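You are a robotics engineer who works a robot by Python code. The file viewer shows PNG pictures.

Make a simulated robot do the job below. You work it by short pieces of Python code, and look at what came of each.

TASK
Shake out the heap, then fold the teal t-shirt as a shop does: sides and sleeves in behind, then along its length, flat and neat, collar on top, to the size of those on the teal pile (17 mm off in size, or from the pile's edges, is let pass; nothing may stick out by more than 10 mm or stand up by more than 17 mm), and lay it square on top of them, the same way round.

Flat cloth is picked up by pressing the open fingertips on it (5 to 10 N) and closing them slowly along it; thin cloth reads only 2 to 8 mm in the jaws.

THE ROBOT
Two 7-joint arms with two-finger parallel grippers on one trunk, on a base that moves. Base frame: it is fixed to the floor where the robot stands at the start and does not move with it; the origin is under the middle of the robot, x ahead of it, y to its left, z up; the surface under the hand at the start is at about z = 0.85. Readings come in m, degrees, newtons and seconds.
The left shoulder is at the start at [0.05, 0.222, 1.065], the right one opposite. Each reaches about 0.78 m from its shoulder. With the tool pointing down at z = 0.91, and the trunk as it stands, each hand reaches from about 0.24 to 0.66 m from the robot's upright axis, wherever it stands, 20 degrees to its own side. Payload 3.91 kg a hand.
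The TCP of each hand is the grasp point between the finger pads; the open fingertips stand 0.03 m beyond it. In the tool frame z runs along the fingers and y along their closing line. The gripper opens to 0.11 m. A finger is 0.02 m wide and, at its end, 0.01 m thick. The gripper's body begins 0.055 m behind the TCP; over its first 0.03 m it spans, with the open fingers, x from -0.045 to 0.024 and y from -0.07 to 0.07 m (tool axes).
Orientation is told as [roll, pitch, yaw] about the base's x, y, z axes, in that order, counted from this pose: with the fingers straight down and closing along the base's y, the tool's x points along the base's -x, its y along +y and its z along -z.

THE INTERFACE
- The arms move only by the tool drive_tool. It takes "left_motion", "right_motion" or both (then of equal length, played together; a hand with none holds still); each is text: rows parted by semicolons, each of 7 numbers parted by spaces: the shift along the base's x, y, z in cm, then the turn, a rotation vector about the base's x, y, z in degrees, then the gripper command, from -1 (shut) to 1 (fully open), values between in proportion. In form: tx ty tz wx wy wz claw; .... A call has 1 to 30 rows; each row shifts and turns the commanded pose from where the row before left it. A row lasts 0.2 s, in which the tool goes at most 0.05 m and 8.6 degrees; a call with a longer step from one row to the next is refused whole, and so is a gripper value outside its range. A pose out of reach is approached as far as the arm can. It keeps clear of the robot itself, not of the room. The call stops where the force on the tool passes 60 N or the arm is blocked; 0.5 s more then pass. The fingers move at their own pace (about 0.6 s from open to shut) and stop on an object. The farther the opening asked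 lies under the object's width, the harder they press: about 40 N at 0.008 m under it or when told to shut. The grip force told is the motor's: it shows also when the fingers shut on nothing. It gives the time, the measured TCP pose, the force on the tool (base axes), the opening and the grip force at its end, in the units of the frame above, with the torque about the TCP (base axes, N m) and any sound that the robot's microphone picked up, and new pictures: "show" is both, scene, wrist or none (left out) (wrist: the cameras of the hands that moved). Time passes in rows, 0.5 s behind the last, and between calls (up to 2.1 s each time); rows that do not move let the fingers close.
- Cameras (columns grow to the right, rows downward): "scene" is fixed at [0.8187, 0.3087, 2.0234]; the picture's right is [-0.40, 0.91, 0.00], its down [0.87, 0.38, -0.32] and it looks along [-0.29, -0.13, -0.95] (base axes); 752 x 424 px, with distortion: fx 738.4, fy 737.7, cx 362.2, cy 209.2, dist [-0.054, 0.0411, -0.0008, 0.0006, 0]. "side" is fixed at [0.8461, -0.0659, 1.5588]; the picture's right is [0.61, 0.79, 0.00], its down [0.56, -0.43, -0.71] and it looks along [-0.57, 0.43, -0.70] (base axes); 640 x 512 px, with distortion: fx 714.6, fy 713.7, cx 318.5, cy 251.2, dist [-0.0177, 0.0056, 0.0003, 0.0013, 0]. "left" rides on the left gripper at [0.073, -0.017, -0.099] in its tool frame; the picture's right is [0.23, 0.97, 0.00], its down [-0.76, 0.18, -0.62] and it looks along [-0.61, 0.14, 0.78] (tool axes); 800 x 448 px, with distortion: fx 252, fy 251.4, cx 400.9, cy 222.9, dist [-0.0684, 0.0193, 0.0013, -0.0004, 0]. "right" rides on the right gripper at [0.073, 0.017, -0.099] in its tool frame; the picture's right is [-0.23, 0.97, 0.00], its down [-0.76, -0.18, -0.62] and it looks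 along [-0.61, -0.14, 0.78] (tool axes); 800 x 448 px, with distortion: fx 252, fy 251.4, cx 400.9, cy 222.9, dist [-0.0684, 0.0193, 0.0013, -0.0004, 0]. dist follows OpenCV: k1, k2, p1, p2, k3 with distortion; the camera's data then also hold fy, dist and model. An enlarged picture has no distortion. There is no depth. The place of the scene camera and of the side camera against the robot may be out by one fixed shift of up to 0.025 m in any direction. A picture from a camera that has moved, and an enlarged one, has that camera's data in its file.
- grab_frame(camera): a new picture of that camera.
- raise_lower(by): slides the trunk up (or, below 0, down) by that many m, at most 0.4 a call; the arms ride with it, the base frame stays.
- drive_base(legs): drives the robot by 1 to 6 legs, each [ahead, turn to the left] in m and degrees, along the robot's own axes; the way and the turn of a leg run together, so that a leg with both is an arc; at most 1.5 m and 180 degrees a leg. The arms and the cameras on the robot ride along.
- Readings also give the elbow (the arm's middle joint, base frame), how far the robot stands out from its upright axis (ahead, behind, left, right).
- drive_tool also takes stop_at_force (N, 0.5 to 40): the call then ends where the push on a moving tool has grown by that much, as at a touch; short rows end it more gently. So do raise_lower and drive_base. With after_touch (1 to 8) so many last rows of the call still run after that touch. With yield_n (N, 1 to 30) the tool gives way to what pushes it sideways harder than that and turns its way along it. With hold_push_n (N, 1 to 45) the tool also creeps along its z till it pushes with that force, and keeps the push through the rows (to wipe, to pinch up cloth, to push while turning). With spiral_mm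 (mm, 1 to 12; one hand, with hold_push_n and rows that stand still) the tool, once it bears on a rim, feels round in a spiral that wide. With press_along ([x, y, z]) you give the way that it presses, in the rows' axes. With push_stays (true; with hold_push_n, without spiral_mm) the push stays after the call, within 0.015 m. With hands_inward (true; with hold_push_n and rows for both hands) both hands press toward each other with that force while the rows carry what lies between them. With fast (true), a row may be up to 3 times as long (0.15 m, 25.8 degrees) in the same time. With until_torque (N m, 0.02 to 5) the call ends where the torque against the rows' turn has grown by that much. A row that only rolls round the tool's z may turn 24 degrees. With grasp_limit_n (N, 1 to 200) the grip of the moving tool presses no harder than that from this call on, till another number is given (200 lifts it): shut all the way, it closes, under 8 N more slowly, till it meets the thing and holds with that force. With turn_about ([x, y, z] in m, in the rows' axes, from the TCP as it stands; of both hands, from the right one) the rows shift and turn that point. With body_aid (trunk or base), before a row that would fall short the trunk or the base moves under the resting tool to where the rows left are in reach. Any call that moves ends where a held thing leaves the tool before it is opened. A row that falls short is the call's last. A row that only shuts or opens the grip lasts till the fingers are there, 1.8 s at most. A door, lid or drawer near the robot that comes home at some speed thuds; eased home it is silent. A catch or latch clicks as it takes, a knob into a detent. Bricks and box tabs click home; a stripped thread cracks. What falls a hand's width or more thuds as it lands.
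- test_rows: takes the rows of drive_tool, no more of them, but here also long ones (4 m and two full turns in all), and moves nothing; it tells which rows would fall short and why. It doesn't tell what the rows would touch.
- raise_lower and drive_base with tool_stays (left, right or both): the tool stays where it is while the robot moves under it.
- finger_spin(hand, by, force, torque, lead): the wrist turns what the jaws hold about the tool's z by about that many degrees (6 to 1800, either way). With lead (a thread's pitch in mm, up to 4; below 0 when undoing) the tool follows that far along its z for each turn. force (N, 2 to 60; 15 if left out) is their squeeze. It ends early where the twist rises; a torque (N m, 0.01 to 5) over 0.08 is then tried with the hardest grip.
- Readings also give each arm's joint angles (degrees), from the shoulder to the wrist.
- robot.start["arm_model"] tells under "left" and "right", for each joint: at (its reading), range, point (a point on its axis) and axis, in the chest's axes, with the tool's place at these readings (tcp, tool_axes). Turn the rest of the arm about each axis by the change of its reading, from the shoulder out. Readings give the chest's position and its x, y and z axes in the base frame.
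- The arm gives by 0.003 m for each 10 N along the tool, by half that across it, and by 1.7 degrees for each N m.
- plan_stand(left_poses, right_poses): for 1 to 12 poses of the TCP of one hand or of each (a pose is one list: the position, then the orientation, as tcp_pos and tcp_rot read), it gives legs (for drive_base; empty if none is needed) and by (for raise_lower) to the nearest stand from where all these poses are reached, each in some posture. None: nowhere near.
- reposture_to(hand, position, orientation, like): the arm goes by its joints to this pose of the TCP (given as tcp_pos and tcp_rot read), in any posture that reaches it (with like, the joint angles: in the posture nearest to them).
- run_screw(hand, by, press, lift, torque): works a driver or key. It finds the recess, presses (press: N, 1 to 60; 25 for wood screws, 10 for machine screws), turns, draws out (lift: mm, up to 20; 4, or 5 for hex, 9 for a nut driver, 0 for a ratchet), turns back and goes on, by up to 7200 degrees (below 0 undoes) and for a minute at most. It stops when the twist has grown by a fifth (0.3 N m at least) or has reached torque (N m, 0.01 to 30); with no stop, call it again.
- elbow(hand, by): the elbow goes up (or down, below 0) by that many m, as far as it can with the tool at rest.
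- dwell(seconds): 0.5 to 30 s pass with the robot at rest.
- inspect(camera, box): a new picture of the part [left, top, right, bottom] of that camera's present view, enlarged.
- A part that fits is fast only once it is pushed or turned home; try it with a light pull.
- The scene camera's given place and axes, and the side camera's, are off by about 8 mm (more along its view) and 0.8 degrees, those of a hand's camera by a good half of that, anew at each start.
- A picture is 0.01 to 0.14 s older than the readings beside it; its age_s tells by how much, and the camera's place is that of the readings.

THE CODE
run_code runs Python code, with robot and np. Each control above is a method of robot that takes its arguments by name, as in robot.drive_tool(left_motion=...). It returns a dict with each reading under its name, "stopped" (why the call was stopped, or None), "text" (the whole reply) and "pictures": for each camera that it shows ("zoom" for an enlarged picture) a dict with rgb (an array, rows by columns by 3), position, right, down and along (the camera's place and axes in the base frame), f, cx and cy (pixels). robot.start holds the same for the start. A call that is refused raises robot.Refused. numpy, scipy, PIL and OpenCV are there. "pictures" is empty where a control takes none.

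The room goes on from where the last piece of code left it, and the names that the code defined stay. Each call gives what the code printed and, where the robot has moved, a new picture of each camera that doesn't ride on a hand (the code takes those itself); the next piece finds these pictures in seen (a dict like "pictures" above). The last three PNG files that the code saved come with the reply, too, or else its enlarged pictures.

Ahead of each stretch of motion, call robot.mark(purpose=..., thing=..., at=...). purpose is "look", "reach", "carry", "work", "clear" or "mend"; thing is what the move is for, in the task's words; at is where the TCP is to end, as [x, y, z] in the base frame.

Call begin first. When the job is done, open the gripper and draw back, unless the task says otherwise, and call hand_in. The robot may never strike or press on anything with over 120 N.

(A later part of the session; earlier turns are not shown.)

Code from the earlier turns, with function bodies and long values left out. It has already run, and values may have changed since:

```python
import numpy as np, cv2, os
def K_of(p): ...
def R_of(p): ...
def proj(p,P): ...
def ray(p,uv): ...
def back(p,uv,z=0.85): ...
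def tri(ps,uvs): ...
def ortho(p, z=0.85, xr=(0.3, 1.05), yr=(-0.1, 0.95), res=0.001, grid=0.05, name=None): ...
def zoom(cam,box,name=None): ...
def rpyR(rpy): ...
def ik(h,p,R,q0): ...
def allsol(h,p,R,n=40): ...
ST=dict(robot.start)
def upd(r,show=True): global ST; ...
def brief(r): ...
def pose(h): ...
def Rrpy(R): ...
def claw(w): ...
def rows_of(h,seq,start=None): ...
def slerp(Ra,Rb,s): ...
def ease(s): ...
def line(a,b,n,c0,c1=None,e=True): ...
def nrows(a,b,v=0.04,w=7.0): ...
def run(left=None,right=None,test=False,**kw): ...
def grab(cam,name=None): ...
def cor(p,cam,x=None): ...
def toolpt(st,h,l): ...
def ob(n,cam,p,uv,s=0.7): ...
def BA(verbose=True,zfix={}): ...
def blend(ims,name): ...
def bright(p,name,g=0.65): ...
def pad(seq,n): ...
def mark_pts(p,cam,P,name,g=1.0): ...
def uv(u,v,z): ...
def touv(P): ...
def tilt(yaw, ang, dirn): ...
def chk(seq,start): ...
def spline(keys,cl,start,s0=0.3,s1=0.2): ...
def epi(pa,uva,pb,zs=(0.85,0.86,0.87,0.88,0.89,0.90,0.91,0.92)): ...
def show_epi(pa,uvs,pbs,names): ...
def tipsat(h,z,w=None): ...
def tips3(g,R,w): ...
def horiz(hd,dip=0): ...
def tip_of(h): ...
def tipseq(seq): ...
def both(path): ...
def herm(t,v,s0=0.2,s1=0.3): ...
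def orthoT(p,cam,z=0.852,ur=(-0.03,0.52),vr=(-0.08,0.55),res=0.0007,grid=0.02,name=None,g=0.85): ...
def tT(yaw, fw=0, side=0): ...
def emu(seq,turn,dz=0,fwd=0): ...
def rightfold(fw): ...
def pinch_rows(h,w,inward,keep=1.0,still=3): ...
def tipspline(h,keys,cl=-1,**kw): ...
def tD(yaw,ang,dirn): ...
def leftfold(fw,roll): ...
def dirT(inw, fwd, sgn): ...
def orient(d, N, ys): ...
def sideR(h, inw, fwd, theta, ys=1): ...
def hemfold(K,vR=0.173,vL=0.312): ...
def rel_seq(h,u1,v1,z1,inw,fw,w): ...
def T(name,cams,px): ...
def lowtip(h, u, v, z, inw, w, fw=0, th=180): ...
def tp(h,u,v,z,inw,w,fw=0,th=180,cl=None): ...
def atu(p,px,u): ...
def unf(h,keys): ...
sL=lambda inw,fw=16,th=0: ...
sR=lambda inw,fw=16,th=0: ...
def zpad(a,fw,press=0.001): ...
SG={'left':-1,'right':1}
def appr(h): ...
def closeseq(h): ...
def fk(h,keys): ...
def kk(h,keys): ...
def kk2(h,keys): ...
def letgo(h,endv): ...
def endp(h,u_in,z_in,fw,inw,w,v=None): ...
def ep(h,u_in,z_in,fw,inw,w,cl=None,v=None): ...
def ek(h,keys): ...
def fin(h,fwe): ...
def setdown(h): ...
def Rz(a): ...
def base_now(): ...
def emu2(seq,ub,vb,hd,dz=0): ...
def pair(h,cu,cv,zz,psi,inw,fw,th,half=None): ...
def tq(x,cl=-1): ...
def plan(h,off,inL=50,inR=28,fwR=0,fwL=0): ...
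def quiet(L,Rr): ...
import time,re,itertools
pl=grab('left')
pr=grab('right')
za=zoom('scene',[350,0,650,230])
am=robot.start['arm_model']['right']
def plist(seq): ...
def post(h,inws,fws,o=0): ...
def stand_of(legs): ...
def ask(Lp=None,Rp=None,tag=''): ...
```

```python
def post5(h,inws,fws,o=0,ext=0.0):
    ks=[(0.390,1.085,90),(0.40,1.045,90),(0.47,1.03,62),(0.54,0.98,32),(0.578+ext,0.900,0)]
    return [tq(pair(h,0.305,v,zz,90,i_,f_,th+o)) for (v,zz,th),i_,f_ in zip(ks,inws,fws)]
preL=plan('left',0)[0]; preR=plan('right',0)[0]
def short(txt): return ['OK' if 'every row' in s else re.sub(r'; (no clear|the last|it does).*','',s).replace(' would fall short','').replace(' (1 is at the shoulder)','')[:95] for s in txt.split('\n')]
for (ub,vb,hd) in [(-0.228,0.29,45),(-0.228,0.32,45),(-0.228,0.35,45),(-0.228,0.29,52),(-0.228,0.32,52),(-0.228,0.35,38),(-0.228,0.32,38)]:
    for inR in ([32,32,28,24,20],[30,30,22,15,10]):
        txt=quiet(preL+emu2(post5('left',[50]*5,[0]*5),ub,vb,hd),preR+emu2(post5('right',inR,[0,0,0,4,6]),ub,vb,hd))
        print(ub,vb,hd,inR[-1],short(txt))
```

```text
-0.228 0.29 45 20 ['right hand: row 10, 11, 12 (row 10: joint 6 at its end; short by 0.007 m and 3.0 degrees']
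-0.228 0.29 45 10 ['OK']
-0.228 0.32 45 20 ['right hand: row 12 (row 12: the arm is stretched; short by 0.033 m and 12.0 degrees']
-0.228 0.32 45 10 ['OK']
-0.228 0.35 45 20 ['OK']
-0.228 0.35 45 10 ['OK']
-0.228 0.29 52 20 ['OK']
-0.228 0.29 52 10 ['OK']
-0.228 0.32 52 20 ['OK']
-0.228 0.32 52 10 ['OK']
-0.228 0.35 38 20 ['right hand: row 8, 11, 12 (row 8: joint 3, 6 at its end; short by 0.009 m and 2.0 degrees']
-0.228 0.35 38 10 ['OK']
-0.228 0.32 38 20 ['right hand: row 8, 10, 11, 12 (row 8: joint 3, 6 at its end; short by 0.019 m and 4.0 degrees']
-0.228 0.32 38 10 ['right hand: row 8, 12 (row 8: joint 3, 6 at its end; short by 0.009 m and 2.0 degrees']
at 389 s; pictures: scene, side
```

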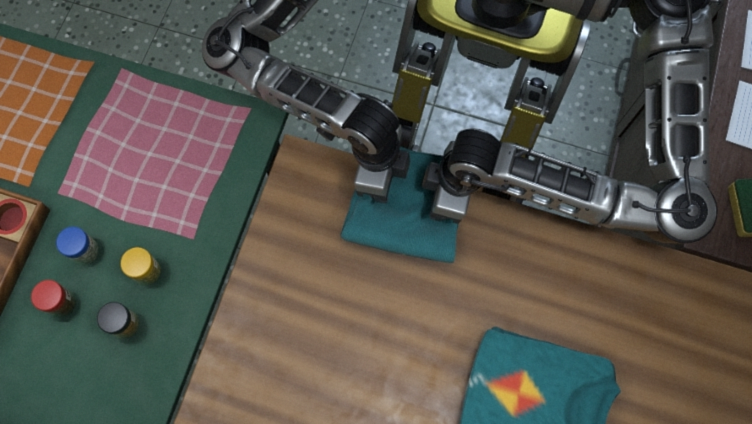

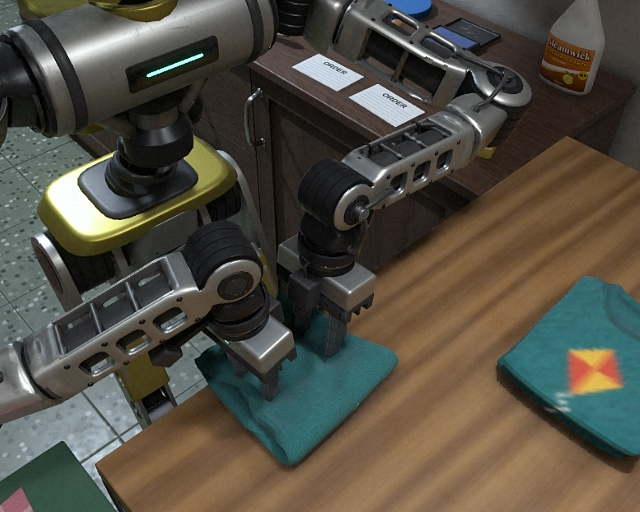

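```python
for off in (0,-180):
    preR_=plan('right',off)[0]
    for (cu,cv,psi) in [(0.17,0.30,45),(0.18,0.33,50),(0.15,0.36,45),(0.20,0.30,35)]:
        mid={h:[tq(pair(h,cu,cv,1.085,psi,48 if h=='left' else 36,0,90+(off if h=='right' else 0)))] for h in SG}
        half={h:emu2(mid[h],-0.262,0.297,24) for h in SG}
        txt=quiet(preL+mid['left']+half['left']+emu2(mid['left']+post5('left',[50]*5,[0]*5),-0.228,0.322,50),preR_+mid['right']+half['right']+emu2(mid['right']+post5('right',[32,32,26,20,15],[0,0,0,4,6],off),-0.228,0.322,50))
        print(off,cu,cv,psi,short(txt))
```

```text
0 0.17 0.3 45 ['OK']
0 0.18 0.33 50 ['right hand: row 8 (row 8: joint 6 at its end; short by 0.022 m and 7.0 degrees; another posture']
0 0.15 0.36 45 ['OK']
0 0.2 0.3 35 ['OK']
-180 0.17 0.3 45 ['OK']
-180 0.18 0.33 50 ['right hand: row 8 (row 8: joint 6 at its end; short by 0.022 m and 7.0 degrees; another posture']
-180 0.15 0.36 45 ['OK']
-180 0.2 0.3 35 ['OK']
at 389 s; pictures: scene, side
```

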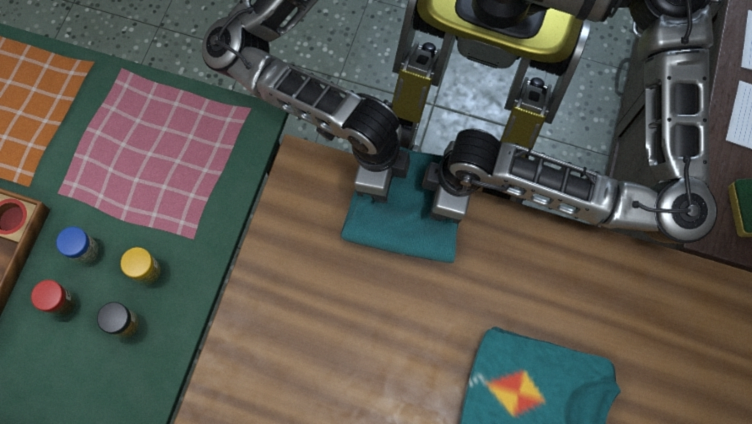

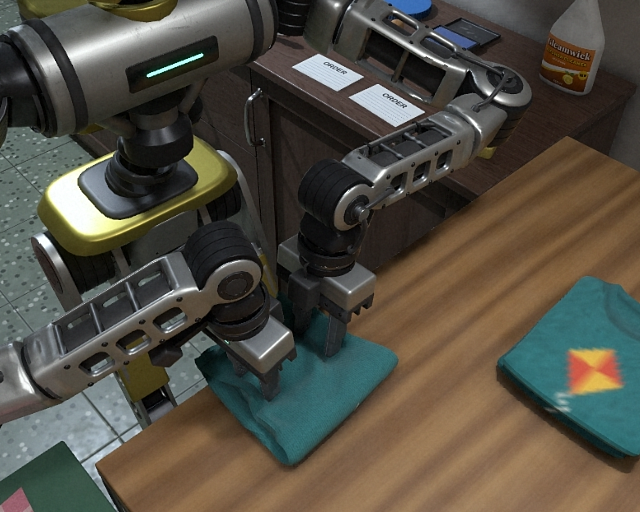

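```python
for off in (-180,0):
  for extra in (10,20,35):
    preR_=plan('right',off)[0]
    mid=[tq(pair('right',0.17,0.30,1.085,45,36,0,90+off))]
    q=post5('right',[32,32,26,20,15],[0,0,0,4,6],off)
    q=q+[tq(pair('right',0.305,0.578,0.90,90,15,6,off-extra))]
    print(off,extra,short(quiet(None,preR_+mid+emu2(mid+q,-0.228,0.322,50))))
```

```text
-180 10 ['OK']
-180 20 ['OK']
-180 35 ['OK']
0 10 ['OK']
0 20 ['OK']
0 35 ['OK']
at 389 s; pictures: scene, side
```

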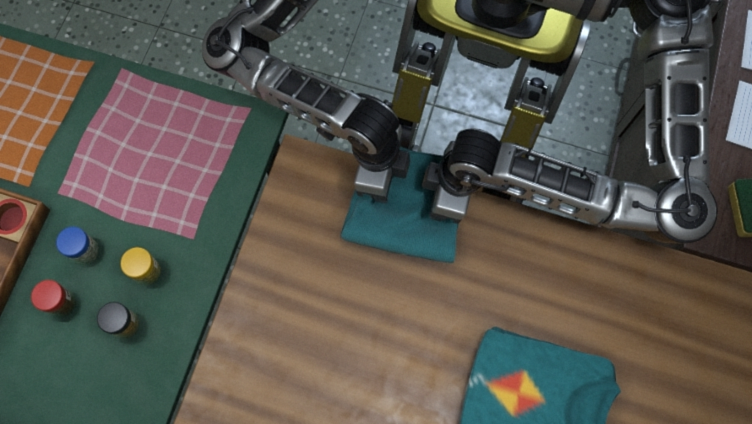

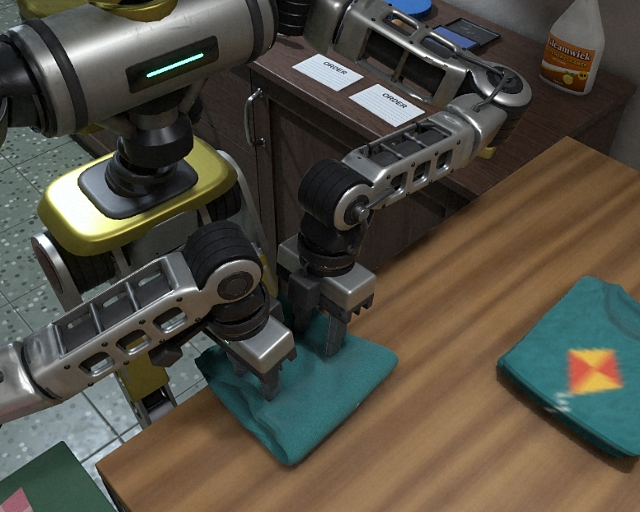

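```python
OFF={'left':0,'right':-180}
w=0.055
def pregrip(h):
    v0=touv(tip_of(h))[1]; s=SG[h]; th0=86.2 if h=='left' else -86.2; th1=180+OFF[h]
    vend=0.372 if h=='left' else 0.112
    f=lambda a: th0+(th1-th0)*a
    return tipspline(h,[(2,uv(0.044,v0-s*0.003,0.893),sideR(h,10,0,f(0.04))),(6,uv(0.025,v0-s*0.042,0.920),sideR(h,22,0,f(0.34))),(11,uv(-0.012,vend+s*0.018,0.905),sideR(h,40,0,f(0.76))),(15,*lowtip(h,-0.020,vend,0.846,50,w,0,th1))],([0,2,8],[claw(0.04),claw(0.04),claw(w)]))
L=pregrip('left'); Rr=pregrip('right')
t=run(L,Rr,test=True); print(chk(L,pose('left')),chk(Rr,pose('right')))
if 'every row' in t['text'] and max(chk(L,pose('left'))[2],chk(Rr,pose('right'))[2])<8.55:
    robot.mark(purpose='reach',thing='teal t-shirt: both side edges at the collar end',at=[float(x) for x in L[-1][0]])
    r=run(L,Rr)
    zl=zoom('left',[280,40,600,250]); bright(zl,'zl.png',0.65)
    zr=zoom('right',[200,40,520,250]); bright(zr,'zr.png',0.65)
    zc=zoom('scene',[320,120,500,280]); o=orthoT(zc,'scene',z=0.86,ur=(-0.09,0.17),vr=(0.10,0.37),res=0.0004,name='o_c.png',g=0.7)
```

```text
every row is in reach
(15, np.float64(0.0174), np.float64(8.63)) (15, np.float64(0.0162), np.float64(8.06))
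at 389 s; pictures: scene, side
```

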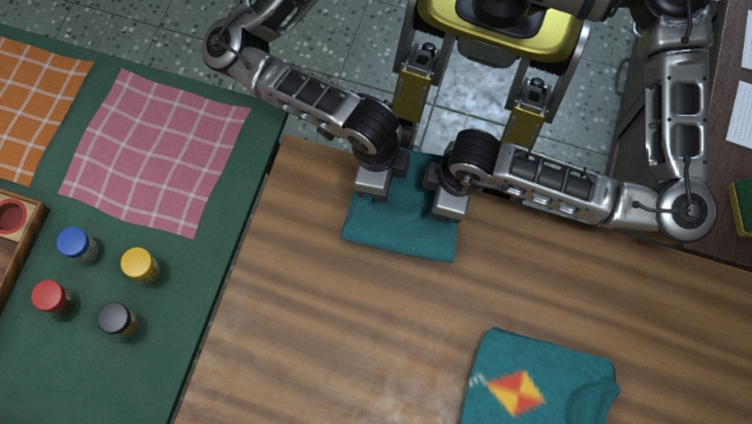

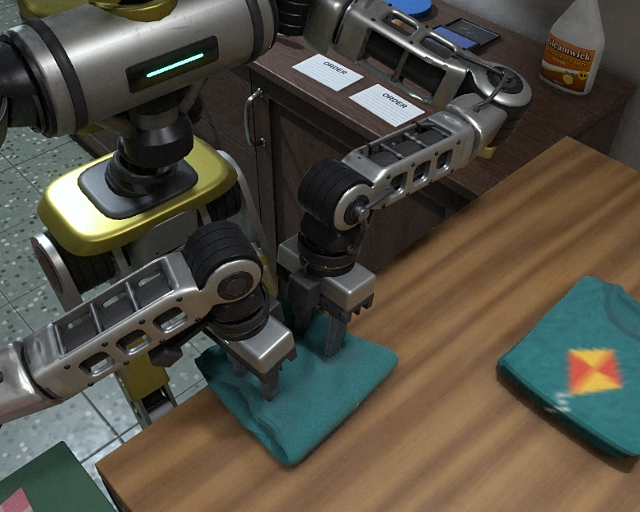

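```python
def pregrip(h):
    v0=touv(tip_of(h))[1]; s=SG[h]; th0=86.2 if h=='left' else -86.2; th1=180+OFF[h]
    vend=0.372 if h=='left' else 0.112
    f=lambda a: th0+(th1-th0)*a
    return tipspline(h,[(2,uv(0.044,v0-s*0.003,0.893),sideR(h,10,0,f(0.04))),(6,uv(0.025,v0-s*0.042,0.920),sideR(h,22,0,f(0.35))),(12,uv(-0.016,vend+s*0.018,0.903),sideR(h,41,0,f(0.82))),(16,*lowtip(h,-0.020,vend,0.846,50,w,0,th1))],([0,2,8],[claw(0.04),claw(0.04),claw(w)]))
def corners(p,R,cl):
    ww=max((cl+1)/2*0.11,0.005); P=[]
    for sy in (-1,1):
        for x in (-0.011,0.011):
            for y,zz in ((ww/2,0.03),(ww/2+0.01,0.03),(ww/2+0.016,0.01),(ww/2+0.02,-0.05)): P.append(p+R@np.array([x,sy*y,zz]))
    for x in (-0.045,0.024):
        for y in (-0.07,0.07):
            for zz in (-0.055,-0.085): P.append(p+R@np.array([x,y,zz]))
    for x in (0.055,0.095):
        for y in (-0.04,0.04): P.append(p+R@np.array([x,y,-0.085]))
    return np.array([touv(q) for q in P])
def tabclear(seq):
    out=[]
    for p,R,c in seq:
        Q=corners(p,R,c); out.append(np.min(np.maximum(Q[:,2]-0.85,0.002-Q[:,0])))
    return np.round(out,3)
L=pregrip('left'); Rr=pregrip('right')
t=run(L,Rr,test=True); print(chk(L,pose('left')),chk(Rr,pose('right'))); print(tabclear(L),tabclear(Rr))
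if 'every row' in t['text'] and max(chk(L,pose('left'))[2],chk(Rr,pose('right'))[2])<8.55 and min(tabclear(L).min(),tabclear(Rr).min())>0.004:
    robot.mark(purpose='reach',thing='teal t-shirt: both side edges at the collar end',at=[float(x) for x in L[-1][0]])
    r=run(L,Rr)
    zl=zoom('left',[280,40,600,250]); bright(zl,'zl.png',0.65)
    zr=zoom('right',[200,40,520,250]); bright(zr,'zr.png',0.65)
    zc=zoom('scene',[320,120,500,280]); o=orthoT(zc,'scene',z=0.86,ur=(-0.09,0.17),vr=(0.10,0.37),res=0.0004,name='o_c.png',g=0.7)
```

```text
every row is in reach
(16, np.float64(0.0174), np.float64(7.97)) (16, np.float64(0.0162), np.float64(7.43))
[0.024 0.041 0.049 0.056 0.06  0.06  0.056 0.051 0.046 0.04  0.033 0.027 0.019 0.014 0.013 0.011] [0.025 0.04  0.048 0.055 0.059 0.059 0.055 0.051 0.045 0.039 0.033 0.027 0.019 0.014 0.012 0.011]
t 392.8 stopped: None
  left [0.337, 0.3654, 0.8857] [50.0, -0.1, -173.8] F [-1.9, 1.1, 1.3] w 0.0553 g 0.1 q [46, 70, -76, 135, 89, -36, -128]
  right [0.3653, 0.0966, 0.886] [-49.9, -0.2, -173.9] F [2.4, 0.7, 2.8] w 0.0556 g 0.2 q [11, 73, -34, 127, -72, 54, 25]
  base [0.0673, 0.2469, 3.3] chest [0.0652, 0.2478, 1.1443] ["left joints allow a turn about the tool's z of: [40.0, -300.0]", "right joints allow a turn about the tool's z of: [150.0, -200.0]", 'stops so far: 1']
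at 393 s; pictures: scene, side, zl.png, zr.png, o_c.png
```

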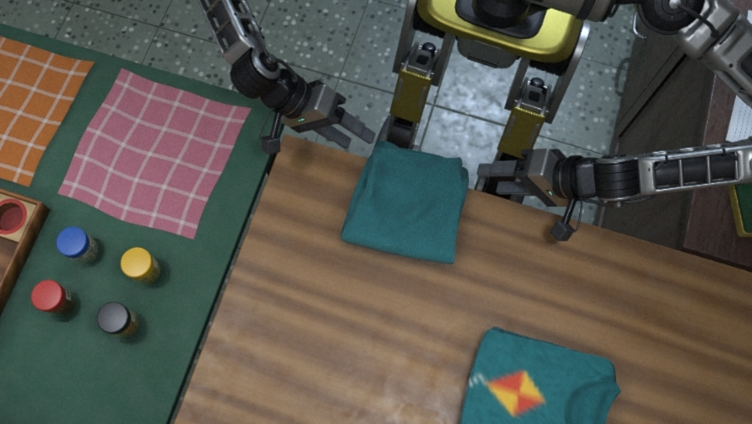

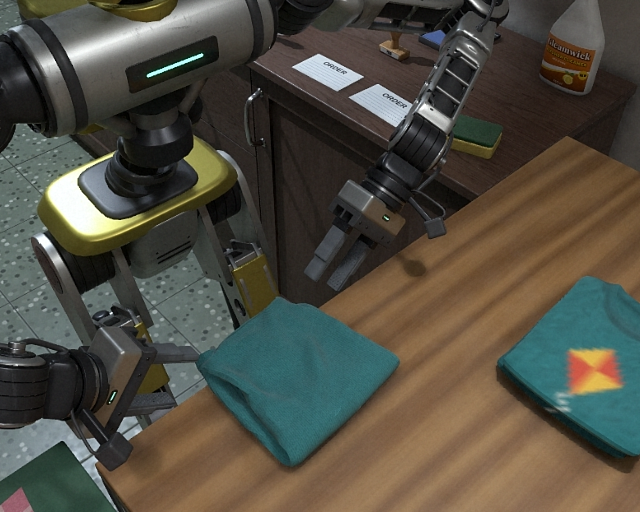

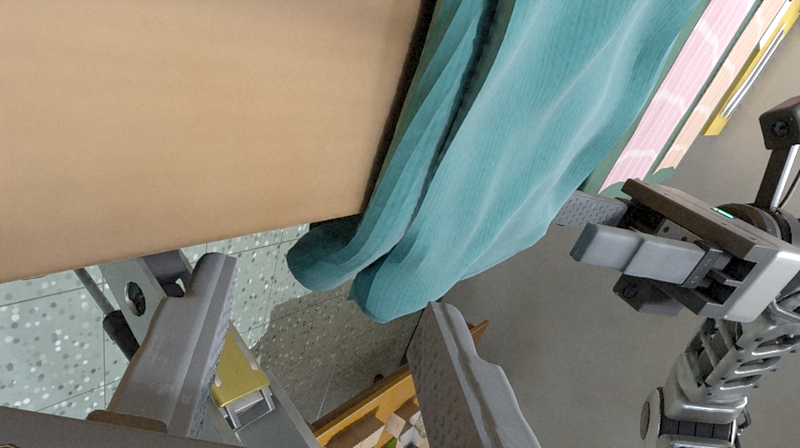

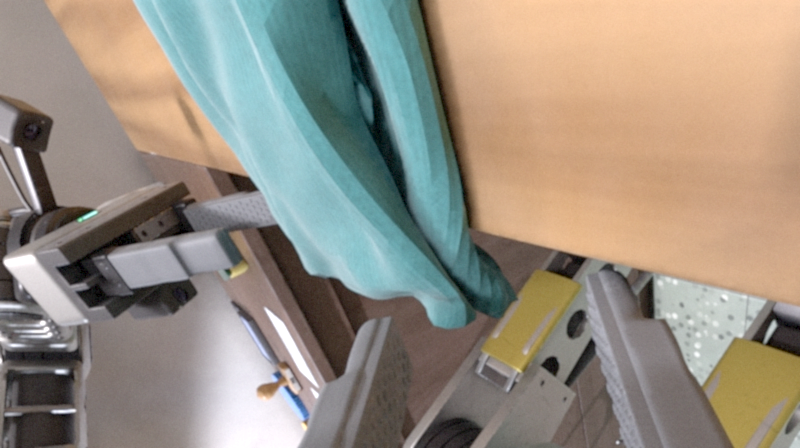

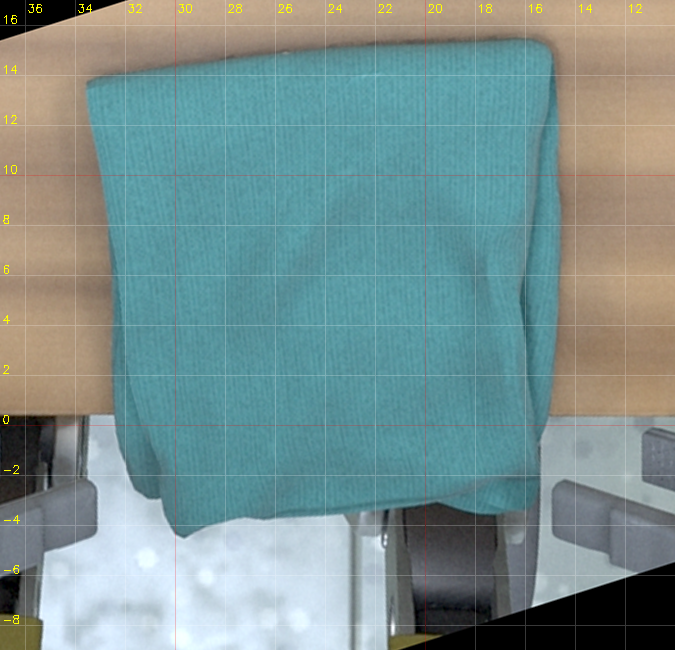

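```python
Zl=cor(zl,'left'); Zr=cor(zr,'right'); Zc=cor(zc,'scene')
print('L cam',touv(Zl['position']),'R cam',touv(Zr['position']))
for nm,px in [('table edge a',(0,282)),('table edge b',(300,224))]: print('L',nm,touv(back(Zl,px,0.85)))
for nm,px in [('table edge a',(480,232)),('table edge b',(795,303))]: print('R',nm,touv(back(Zr,px,0.85)))
for nm,px in [('collar edge@table',(362,212)),('shoulder low',(287,255)),('shoulder top',(315,291)),('shoulder in',(305,232)),('hem corner',(380,322)),('hem corner low',(350,298))]:
    print('L',nm,[atu(Zl,px,u).tolist() for u in (0.0,-0.02,-0.04)])
for nm,px in [('collar edge@table',(470,228)),('shoulder low',(515,297)),('shoulder top',(498,318)),('mid',(495,260)),('hem corner',(447,329)),('hem corner low',(474,315))]:
    print('R',nm,[atu(Zr,px,u).tolist() for u in (0.0,-0.02,-0.04)])
z=zoom('side',[170,270,330,398]); bright(z,'zs.png',0.7)
zc2=zoom('scene',[360,125,480,200]); bright(zc2,'zc.png',0.6)
```

```text
L cam [0.054 0.471 0.935] R cam [0.058 0.021 0.938]
L table edge a [[0.003 0.438 0.85 ]]
L table edge b [[0.002 0.358 0.85 ]]
R table edge a [[-0.002  0.152  0.85 ]]
R table edge b [[-0.001  0.056  0.85 ]]
L collar edge@table [[0.0, 0.3204, 0.8464], [-0.02, 0.2647, 0.8137], [-0.04, 0.209, 0.7809]]
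L shoulder low [[0.0, 0.3727, 0.8594], [-0.02, 0.3363, 0.8314], [-0.04, 0.2999, 0.8034]]
L shoulder top [[0.0, 0.3804, 0.8756], [-0.02, 0.3469, 0.8537], [-0.04, 0.3134, 0.8317]]
L shoulder in [[0.0, 0.3557, 0.8509], [-0.02, 0.3131, 0.8198], [-0.04, 0.2704, 0.7887]]
L hem corner [[0.0, 0.3768, 0.8924], [-0.02, 0.3419, 0.8767], [-0.04, 0.3071, 0.8609]]
L hem corner low [[0.0, 0.3746, 0.8819], [-0.02, 0.339, 0.8623], [-0.04, 0.3033, 0.8427]]
R collar edge@table [[0.0, 0.1551, 0.8516], [-0.02, 0.2015, 0.8216], [-0.04, 0.248, 0.7916]]
R shoulder low [[0.0, 0.1079, 0.8747], [-0.02, 0.138, 0.8528], [-0.04, 0.1682, 0.8308]]
R shoulder top [[0.0, 0.1045, 0.8831], [-0.02, 0.1334, 0.8641], [-0.04, 0.1624, 0.845]]
R mid [[0.0, 0.1285, 0.8635], [-0.02, 0.1658, 0.8377], [-0.04, 0.203, 0.8118]]
R hem corner [[0.0, 0.112, 0.8925], [-0.02, 0.1436, 0.8766], [-0.04, 0.1751, 0.8608]]
R hem corner low [[0.0, 0.1109, 0.8852], [-0.02, 0.142, 0.8669], [-0.04, 0.1732, 0.8485]]
at 393 s; pictures: zs.png, zc.png
```

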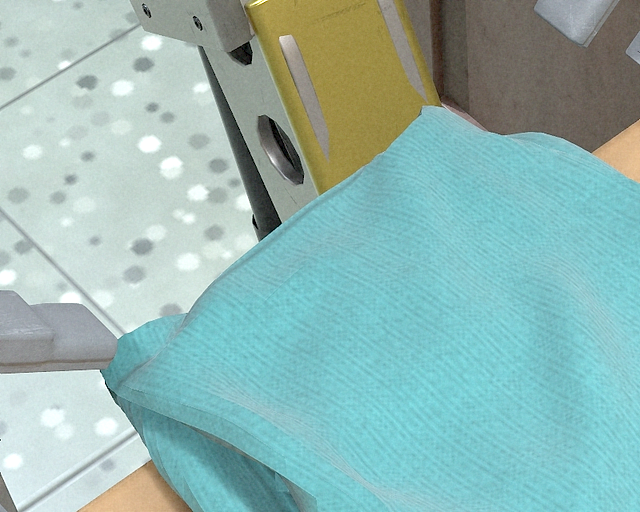

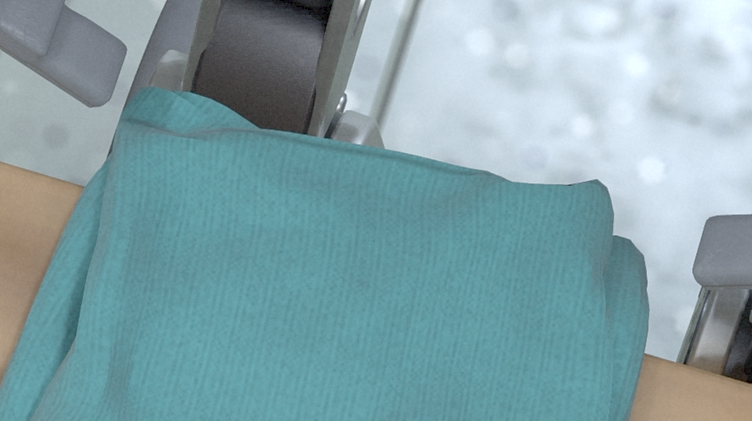

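```python
def bite(h,u,rows):
    return [tp(h,uu if uu is not None else u,v,z_,a,w_,0,180+OFF[h],cl=(-1 if w_<0.01 else None)) for v,z_,a,w_,uu in rows]
RB=[(0.124,0.835,50,0.070,-0.019),(0.143,0.827,49,0.080,-0.018),(0.164,0.825,48,0.082,None),(0.184,0.824,48,0.082,None),(0.185,0.837,50,0.070,None),(0.185,0.850,53,0.056,None),(0.185,0.861,56,0.042,None),(0.185,0.869,59,0.028,None),(0.186,0.874,60,0.008,None)]
Rr=bite('right',-0.016,RB); Rr=Rr+[Rr[-1]]*2
t=run(None,Rr,test=True); print(chk(Rr,pose('right'))); print(tabclear(Rr))
if 'every row' in t['text'] and tabclear(Rr).min()>0.003:
    robot.mark(purpose='reach',thing='teal t-shirt: right side edge at the shoulder',at=[float(x) for x in Rr[-1][0]])
    r=run(None,Rr[:6],show='none')
    zr=zoom('right',[240,60,560,270]); bright(zr,'zr.png',0.65)
    zl=zoom('left',[330,60,600,240]); bright(zl,'zl.png',0.65)
```

```text
every row is in reach
(11, np.float64(0.0235), np.float64(3.0))
[0.01  0.009 0.007 0.007 0.007 0.007 0.007 0.01  0.009 0.009 0.009]
t 394.4 stopped: None
  left [0.337, 0.3653, 0.8858] [50.0, -0.2, -173.7] F [-3.5, 0.5, 1.9] w 0.0553 g 0.0 q [46, 70, -76, 135, 89, -36, -128]
  right [0.3608, 0.167, 0.8902] [-52.9, 0.2, -173.8] F [0.5, 1.3, 0.1] w 0.0563 g 0.0 q [18, 60, -41, 130, -87, 55, 40]
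  base [0.0673, 0.2469, 3.3] chest [0.0652, 0.2477, 1.1443] ["right joints allow a turn about the tool's z of: [130.0, -210.0]", 'stops so far: 1']
at 395 s; pictures: scene, side, zr.png, zl.png
```

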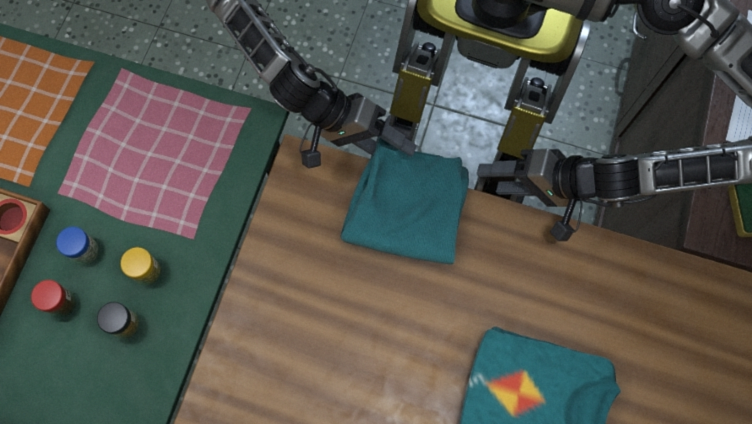

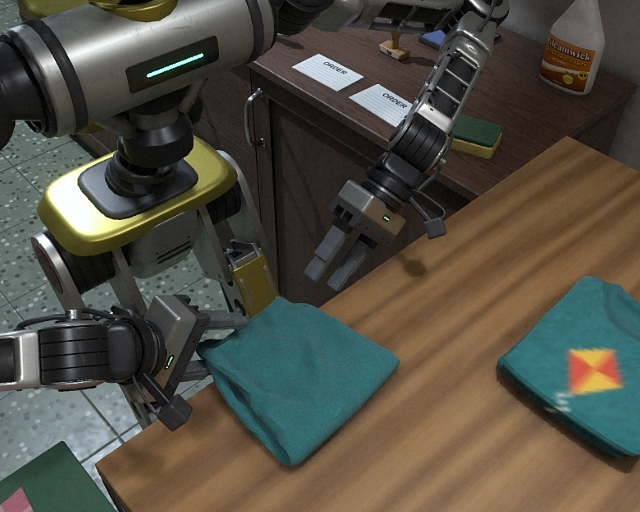

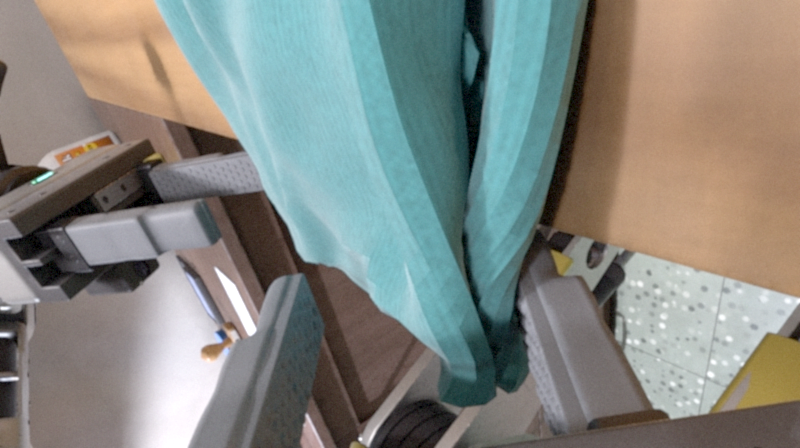

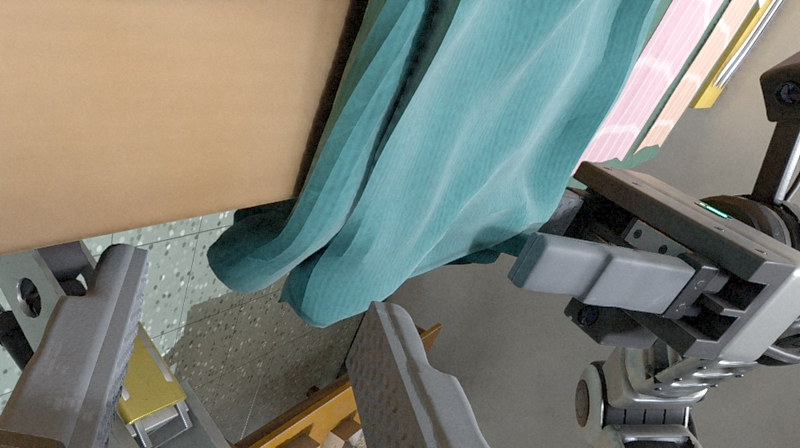

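```python
r=run(None,Rr[6:],show='none')
print(touv(tip_of('right')))
zl=zoom('left',[280,40,600,250]); bright(zl,'zl.png',0.65)
zr=zoom('right',[240,60,560,270]); bright(zr,'zr.png',0.65)
zc=zoom('scene',[320,120,500,280]); o=orthoT(zc,'scene',z=0.86,ur=(-0.09,0.17),vr=(0.10,0.37),res=0.0004,name='o_c.png',g=0.7)
```

```text
t 396.1 stopped: None
  left [0.3371, 0.3654, 0.8857] [50.0, -0.2, -173.7] F [-3.3, 0.5, 2.0] w 0.0553 g 0.0 q [46, 70, -76, 135, 89, -36, -128]
  right [0.3642, 0.1512, 0.8927] [-60.1, -0.1, -174.2] F [-0.1, 1.5, 4.5] w 0.007 g 30.8 q [11, 63, -36, 126, -74, 51, 26]
  base [0.0673, 0.2469, 3.3] chest [0.0653, 0.2478, 1.1443] ["right joints allow a turn about the tool's z of: [150.0, -200.0]", 'stops so far: 1']
[-0.015  0.188  0.878]
at 397 s; pictures: scene, side, zl.png, zr.png, o_c.png
```

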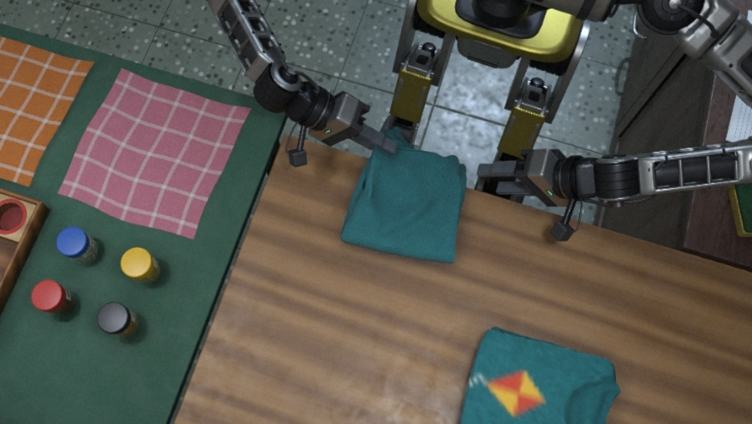

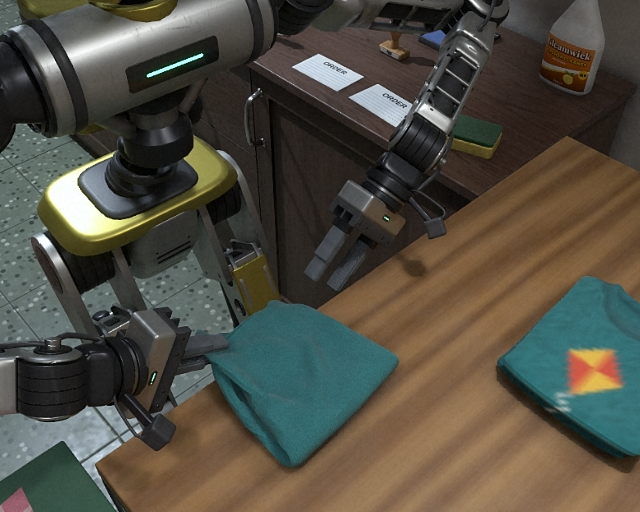

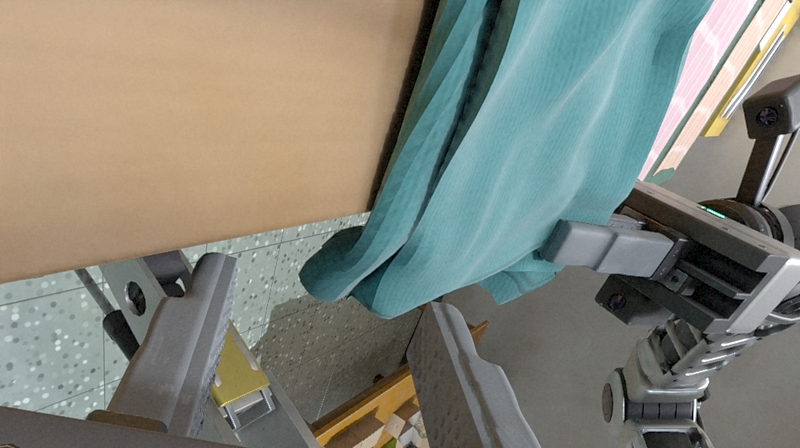

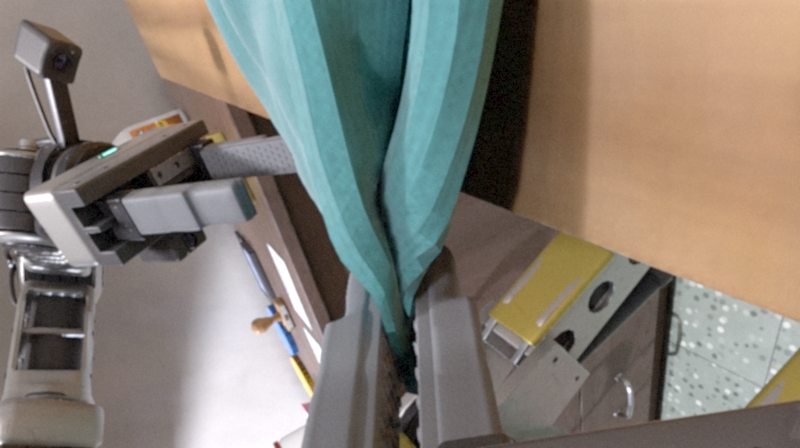

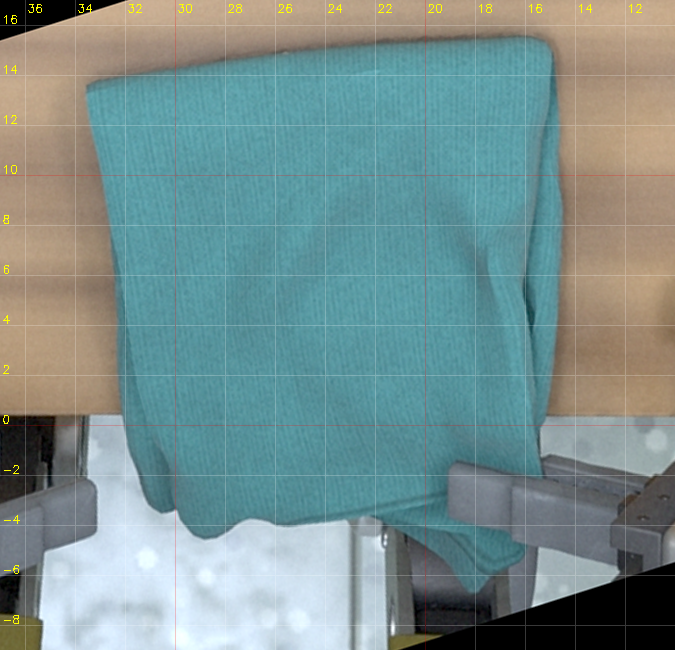

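```python
Zl=cor(zl,'left')
for nm,px in [('shoulder low',(298,277)),('shoulder top',(320,302)),('shoulder in',(335,235)),('hem corner',(388,318))]:
    print('L',nm,[atu(Zl,px,u).tolist() for u in (-0.02,-0.03,-0.04)])
LB=[(0.358,0.832,54,0.070,-0.024),(0.338,0.816,57,0.086,-0.028),(0.312,0.809,59,0.094,-0.029),(0.284,0.808,60,0.094,-0.029),(0.283,0.824,60,0.080,-0.029),(0.283,0.840,60,0.066,-0.028),(0.283,0.853,60,0.054,-0.025),(0.283,0.863,60,0.040,-0.022),(0.283,0.870,60,0.026,-0.021),(0.283,0.874,60,0.008,-0.021)]
L=bite('left',-0.028,LB); L=L+[L[-1]]*2
t=run(L,None,test=True); print(chk(L,pose('left'))); print(tabclear(L))
if 'every row' in t['text'] and tabclear(L).min()>0.003:
    robot.mark(purpose='reach',thing='teal t-shirt: left side edge at the shoulder',at=[float(x) for x in L[-1][0]])
    r=run(L[:7],None,show='none')
    zl=zoom('left',[260,60,580,270]); bright(zl,'zl.png',0.65)
    zc=zoom('scene',[320,120,500,280]); o=orthoT(zc,'scene',z=0.865,ur=(-0.09,0.17),vr=(0.10,0.37),res=0.0004,name='o_c.png',g=0.7)
```

```text
L shoulder low [[-0.02, 0.3451, 0.8448], [-0.03, 0.3281, 0.8326], [-0.04, 0.3112, 0.8204]]
L shoulder top [[-0.02, 0.3509, 0.8593], [-0.03, 0.3347, 0.8491], [-0.04, 0.3185, 0.8389]]
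L shoulder in [[-0.02, 0.3018, 0.8266], [-0.03, 0.2789, 0.8119], [-0.04, 0.2561, 0.7972]]
L hem corner [[-0.02, 0.3371, 0.8768], [-0.03, 0.319, 0.8689], [-0.04, 0.3009, 0.861]]
every row is in reach
(12, np.float64(0.027), np.float64(4.02))
[0.004 0.006 0.007 0.007 0.007 0.006 0.008 0.012 0.012 0.009 0.009 0.009]
t 398.4 stopped: None
  left [0.3401, 0.2828, 0.8913] [60.0, -0.1, -174.2] F [-0.5, 0.5, -1.1] w 0.0542 g 0.1 q [44, 55, -78, 132, 75, -30, -116]
  right [0.364, 0.1512, 0.8927] [-60.1, -0.1, -174.2] F [1.4, 1.5, 3.2] w 0.007 g 31.0 q [11, 63, -36, 126, -74, 51, 26]
  base [0.0673, 0.2469, 3.3] chest [0.0653, 0.2478, 1.144] ["left joints allow a turn about the tool's z of: [220.0, -300.0]", 'stops so far: 1']
at 398 s; pictures: scene, side, zl.png, o_c.png
```

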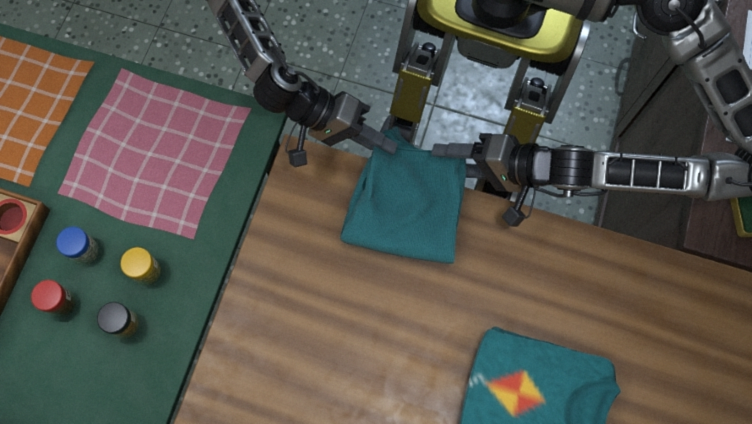

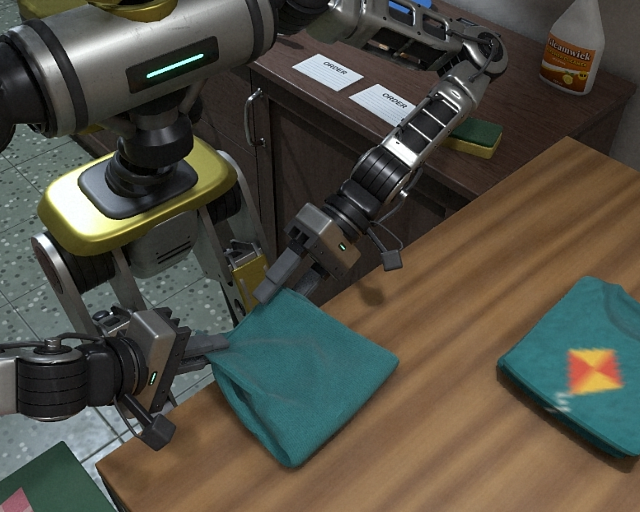

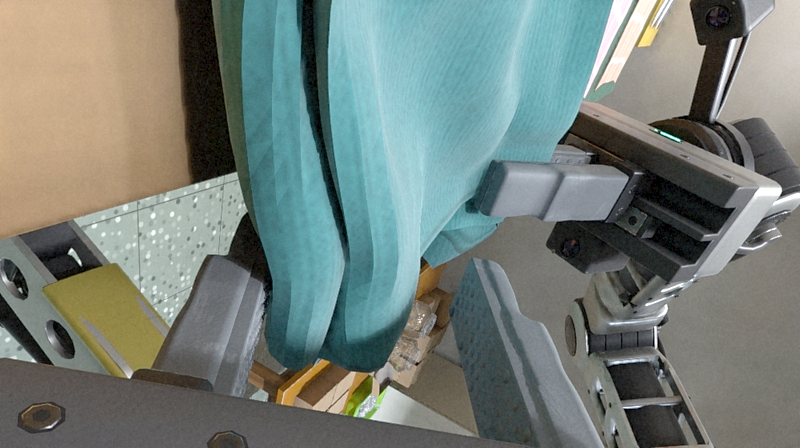

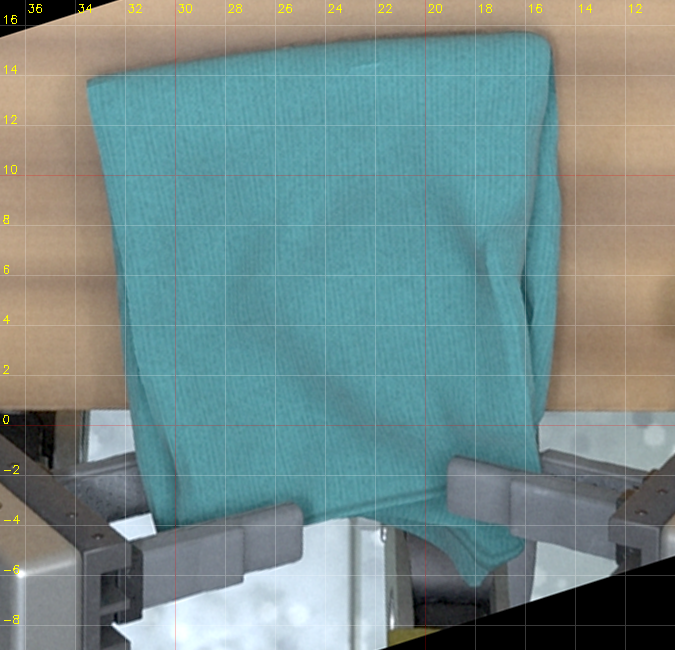

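```python
r=run(L[7:],None,show='none')
for h in SG: print(h,np.round(touv(tip_of(h)),4))
zl=zoom('left',[260,60,580,270]); bright(zl,'zl.png',0.65)
z=zoom('side',[170,250,430,478]); bright(z,'zs.png',0.75)
zc=zoom('scene',[320,110,500,280]); o=orthoT(zc,'scene',z=0.872,ur=(-0.09,0.17),vr=(0.10,0.37),res=0.0004,name='o_c.png',g=0.7)
```

```text
t 399.5 stopped: None
  left [0.3432, 0.2954, 0.8924] [60.1, 0.0, -174.2] F [-1.7, -0.9, 0.3] w 0.0088 g 8.7 q [44, 58, -78, 132, 81, -29, -122]
  right [0.3638, 0.1518, 0.8927] [-60.2, -0.1, -174.2] F [1.3, 3.0, 3.2] w 0.007 g 30.8 q [11, 63, -36, 126, -74, 51, 26]
  base [0.0673, 0.2469, 3.3] chest [0.0653, 0.2478, 1.144] ["left joints allow a turn about the tool's z of: [50.0, -300.0]", 'stops so far: 1']
left [-0.021  0.281  0.877]
right [-0.015  0.188  0.878]
at 400 s; pictures: scene, side, zl.png, zs.png, o_c.png
```

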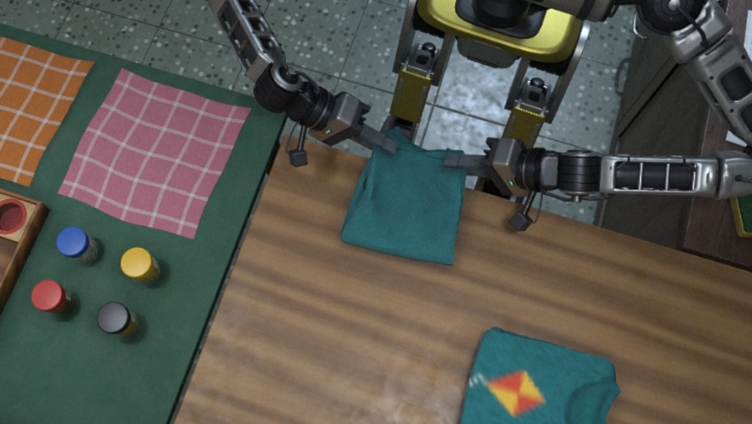

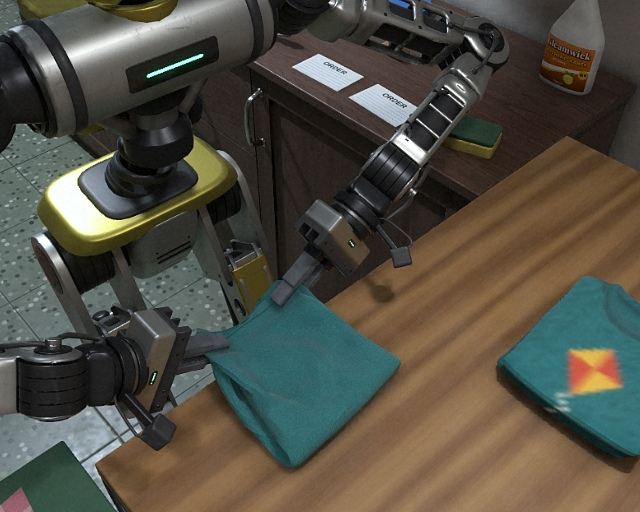

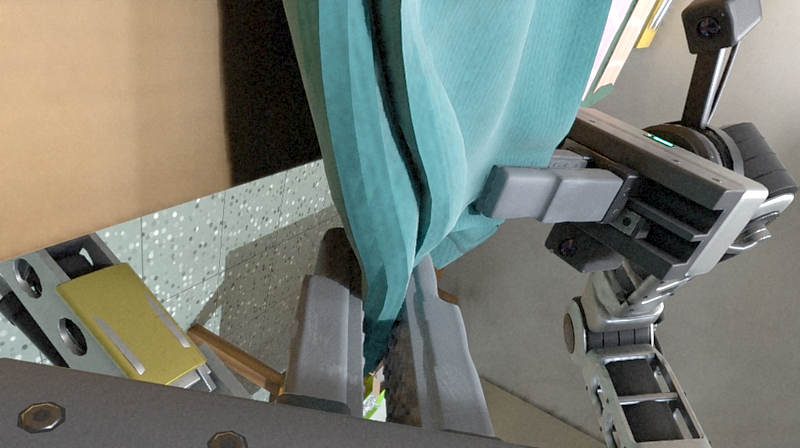

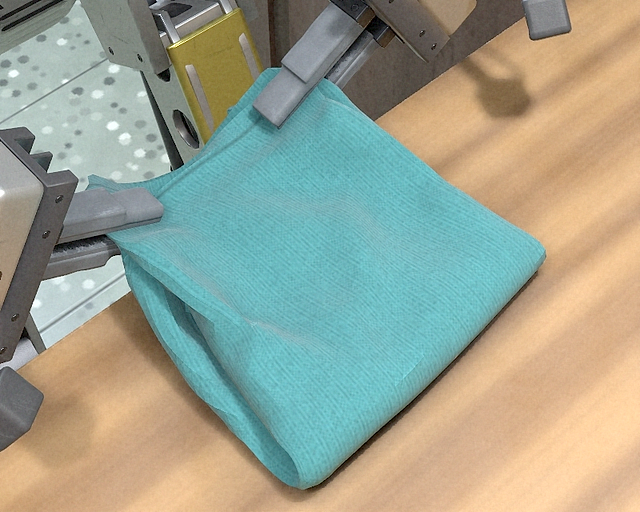

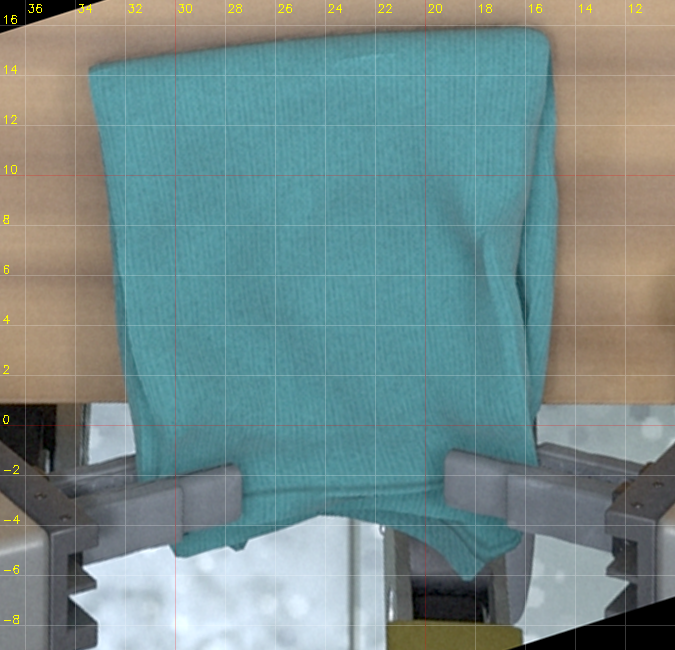

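```python
p,R=pose('left')
r=run([(p,R,-1)]*2,None,grasp_limit_n=30,show='none')
print(r['text'][:900])
```

```text
t 400.4 stopped: None
  left [0.3428, 0.2952, 0.8923] [60.1, 0.4, -174.2] F [-0.7, -1.7, 0.5] w 0.0074 g 31.7 q [44, 58, -78, 132, 80, -29, -121]
  right [0.3639, 0.1517, 0.8927] [-60.1, -0.1, -174.2] F [1.2, 3.3, 3.3] w 0.007 g 30.8 q [11, 63, -36, 126, -74, 51, 26]
  base [0.0673, 0.2469, 3.3] chest [0.0652, 0.2478, 1.144] ["left joints allow a turn about the tool's z of: [50.0, -300.0]", 'stops so far: 1']
clock: 400.4
left_tcp_pos: [0.3428, 0.2952, 0.8923]
left_tcp_rot: [60.1, 0.4, -174.2]
left_contact_force: [-0.7, -1.7, 0.5]
left_mean force: [-1.48, -1.62, 0.73]
left_torque: [0.28, 0.21, 0.0]
left_gripper_width: 0.0074
left_grasp_force: 31.7
left_joint angles: [43.9, 58.0, -78.0, 132.3, 80.4, -28.8, -121.3]
left_elbow: [0.211, 0.722, 1.021]
right_tcp_pos: [0.3639, 0.1517, 0.8927]
right_tcp_rot: [-60.1, -0.1, -174.2]
right_contact_force: [1.2, 3.3, 3.3]
right_mean force: [1.28, 3.05, 3.27]
right_torque: [-0.43, -0.14, 0.31]
right_gripper_width: 0.007
right_grasp_force: 30.8
right_joint angles: [11.2, 62.6, -35.6, 126.4, -73.7, 51.3, 26.2]
right_elbow: [0.188, -0.227, 1.003]
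left joints allow a turn about the tool's z of: [50.0, -300.0]
trunk travel left (down, up): [-0.386, 0.097]
robot x, y, heading: [0.0673, 0.2469, 3.3]
stands out: [0.4, 0.29, 0.53, 0.55]
chest position: [0.0652, 0.24
at 401 s; pictures: scene, side
```

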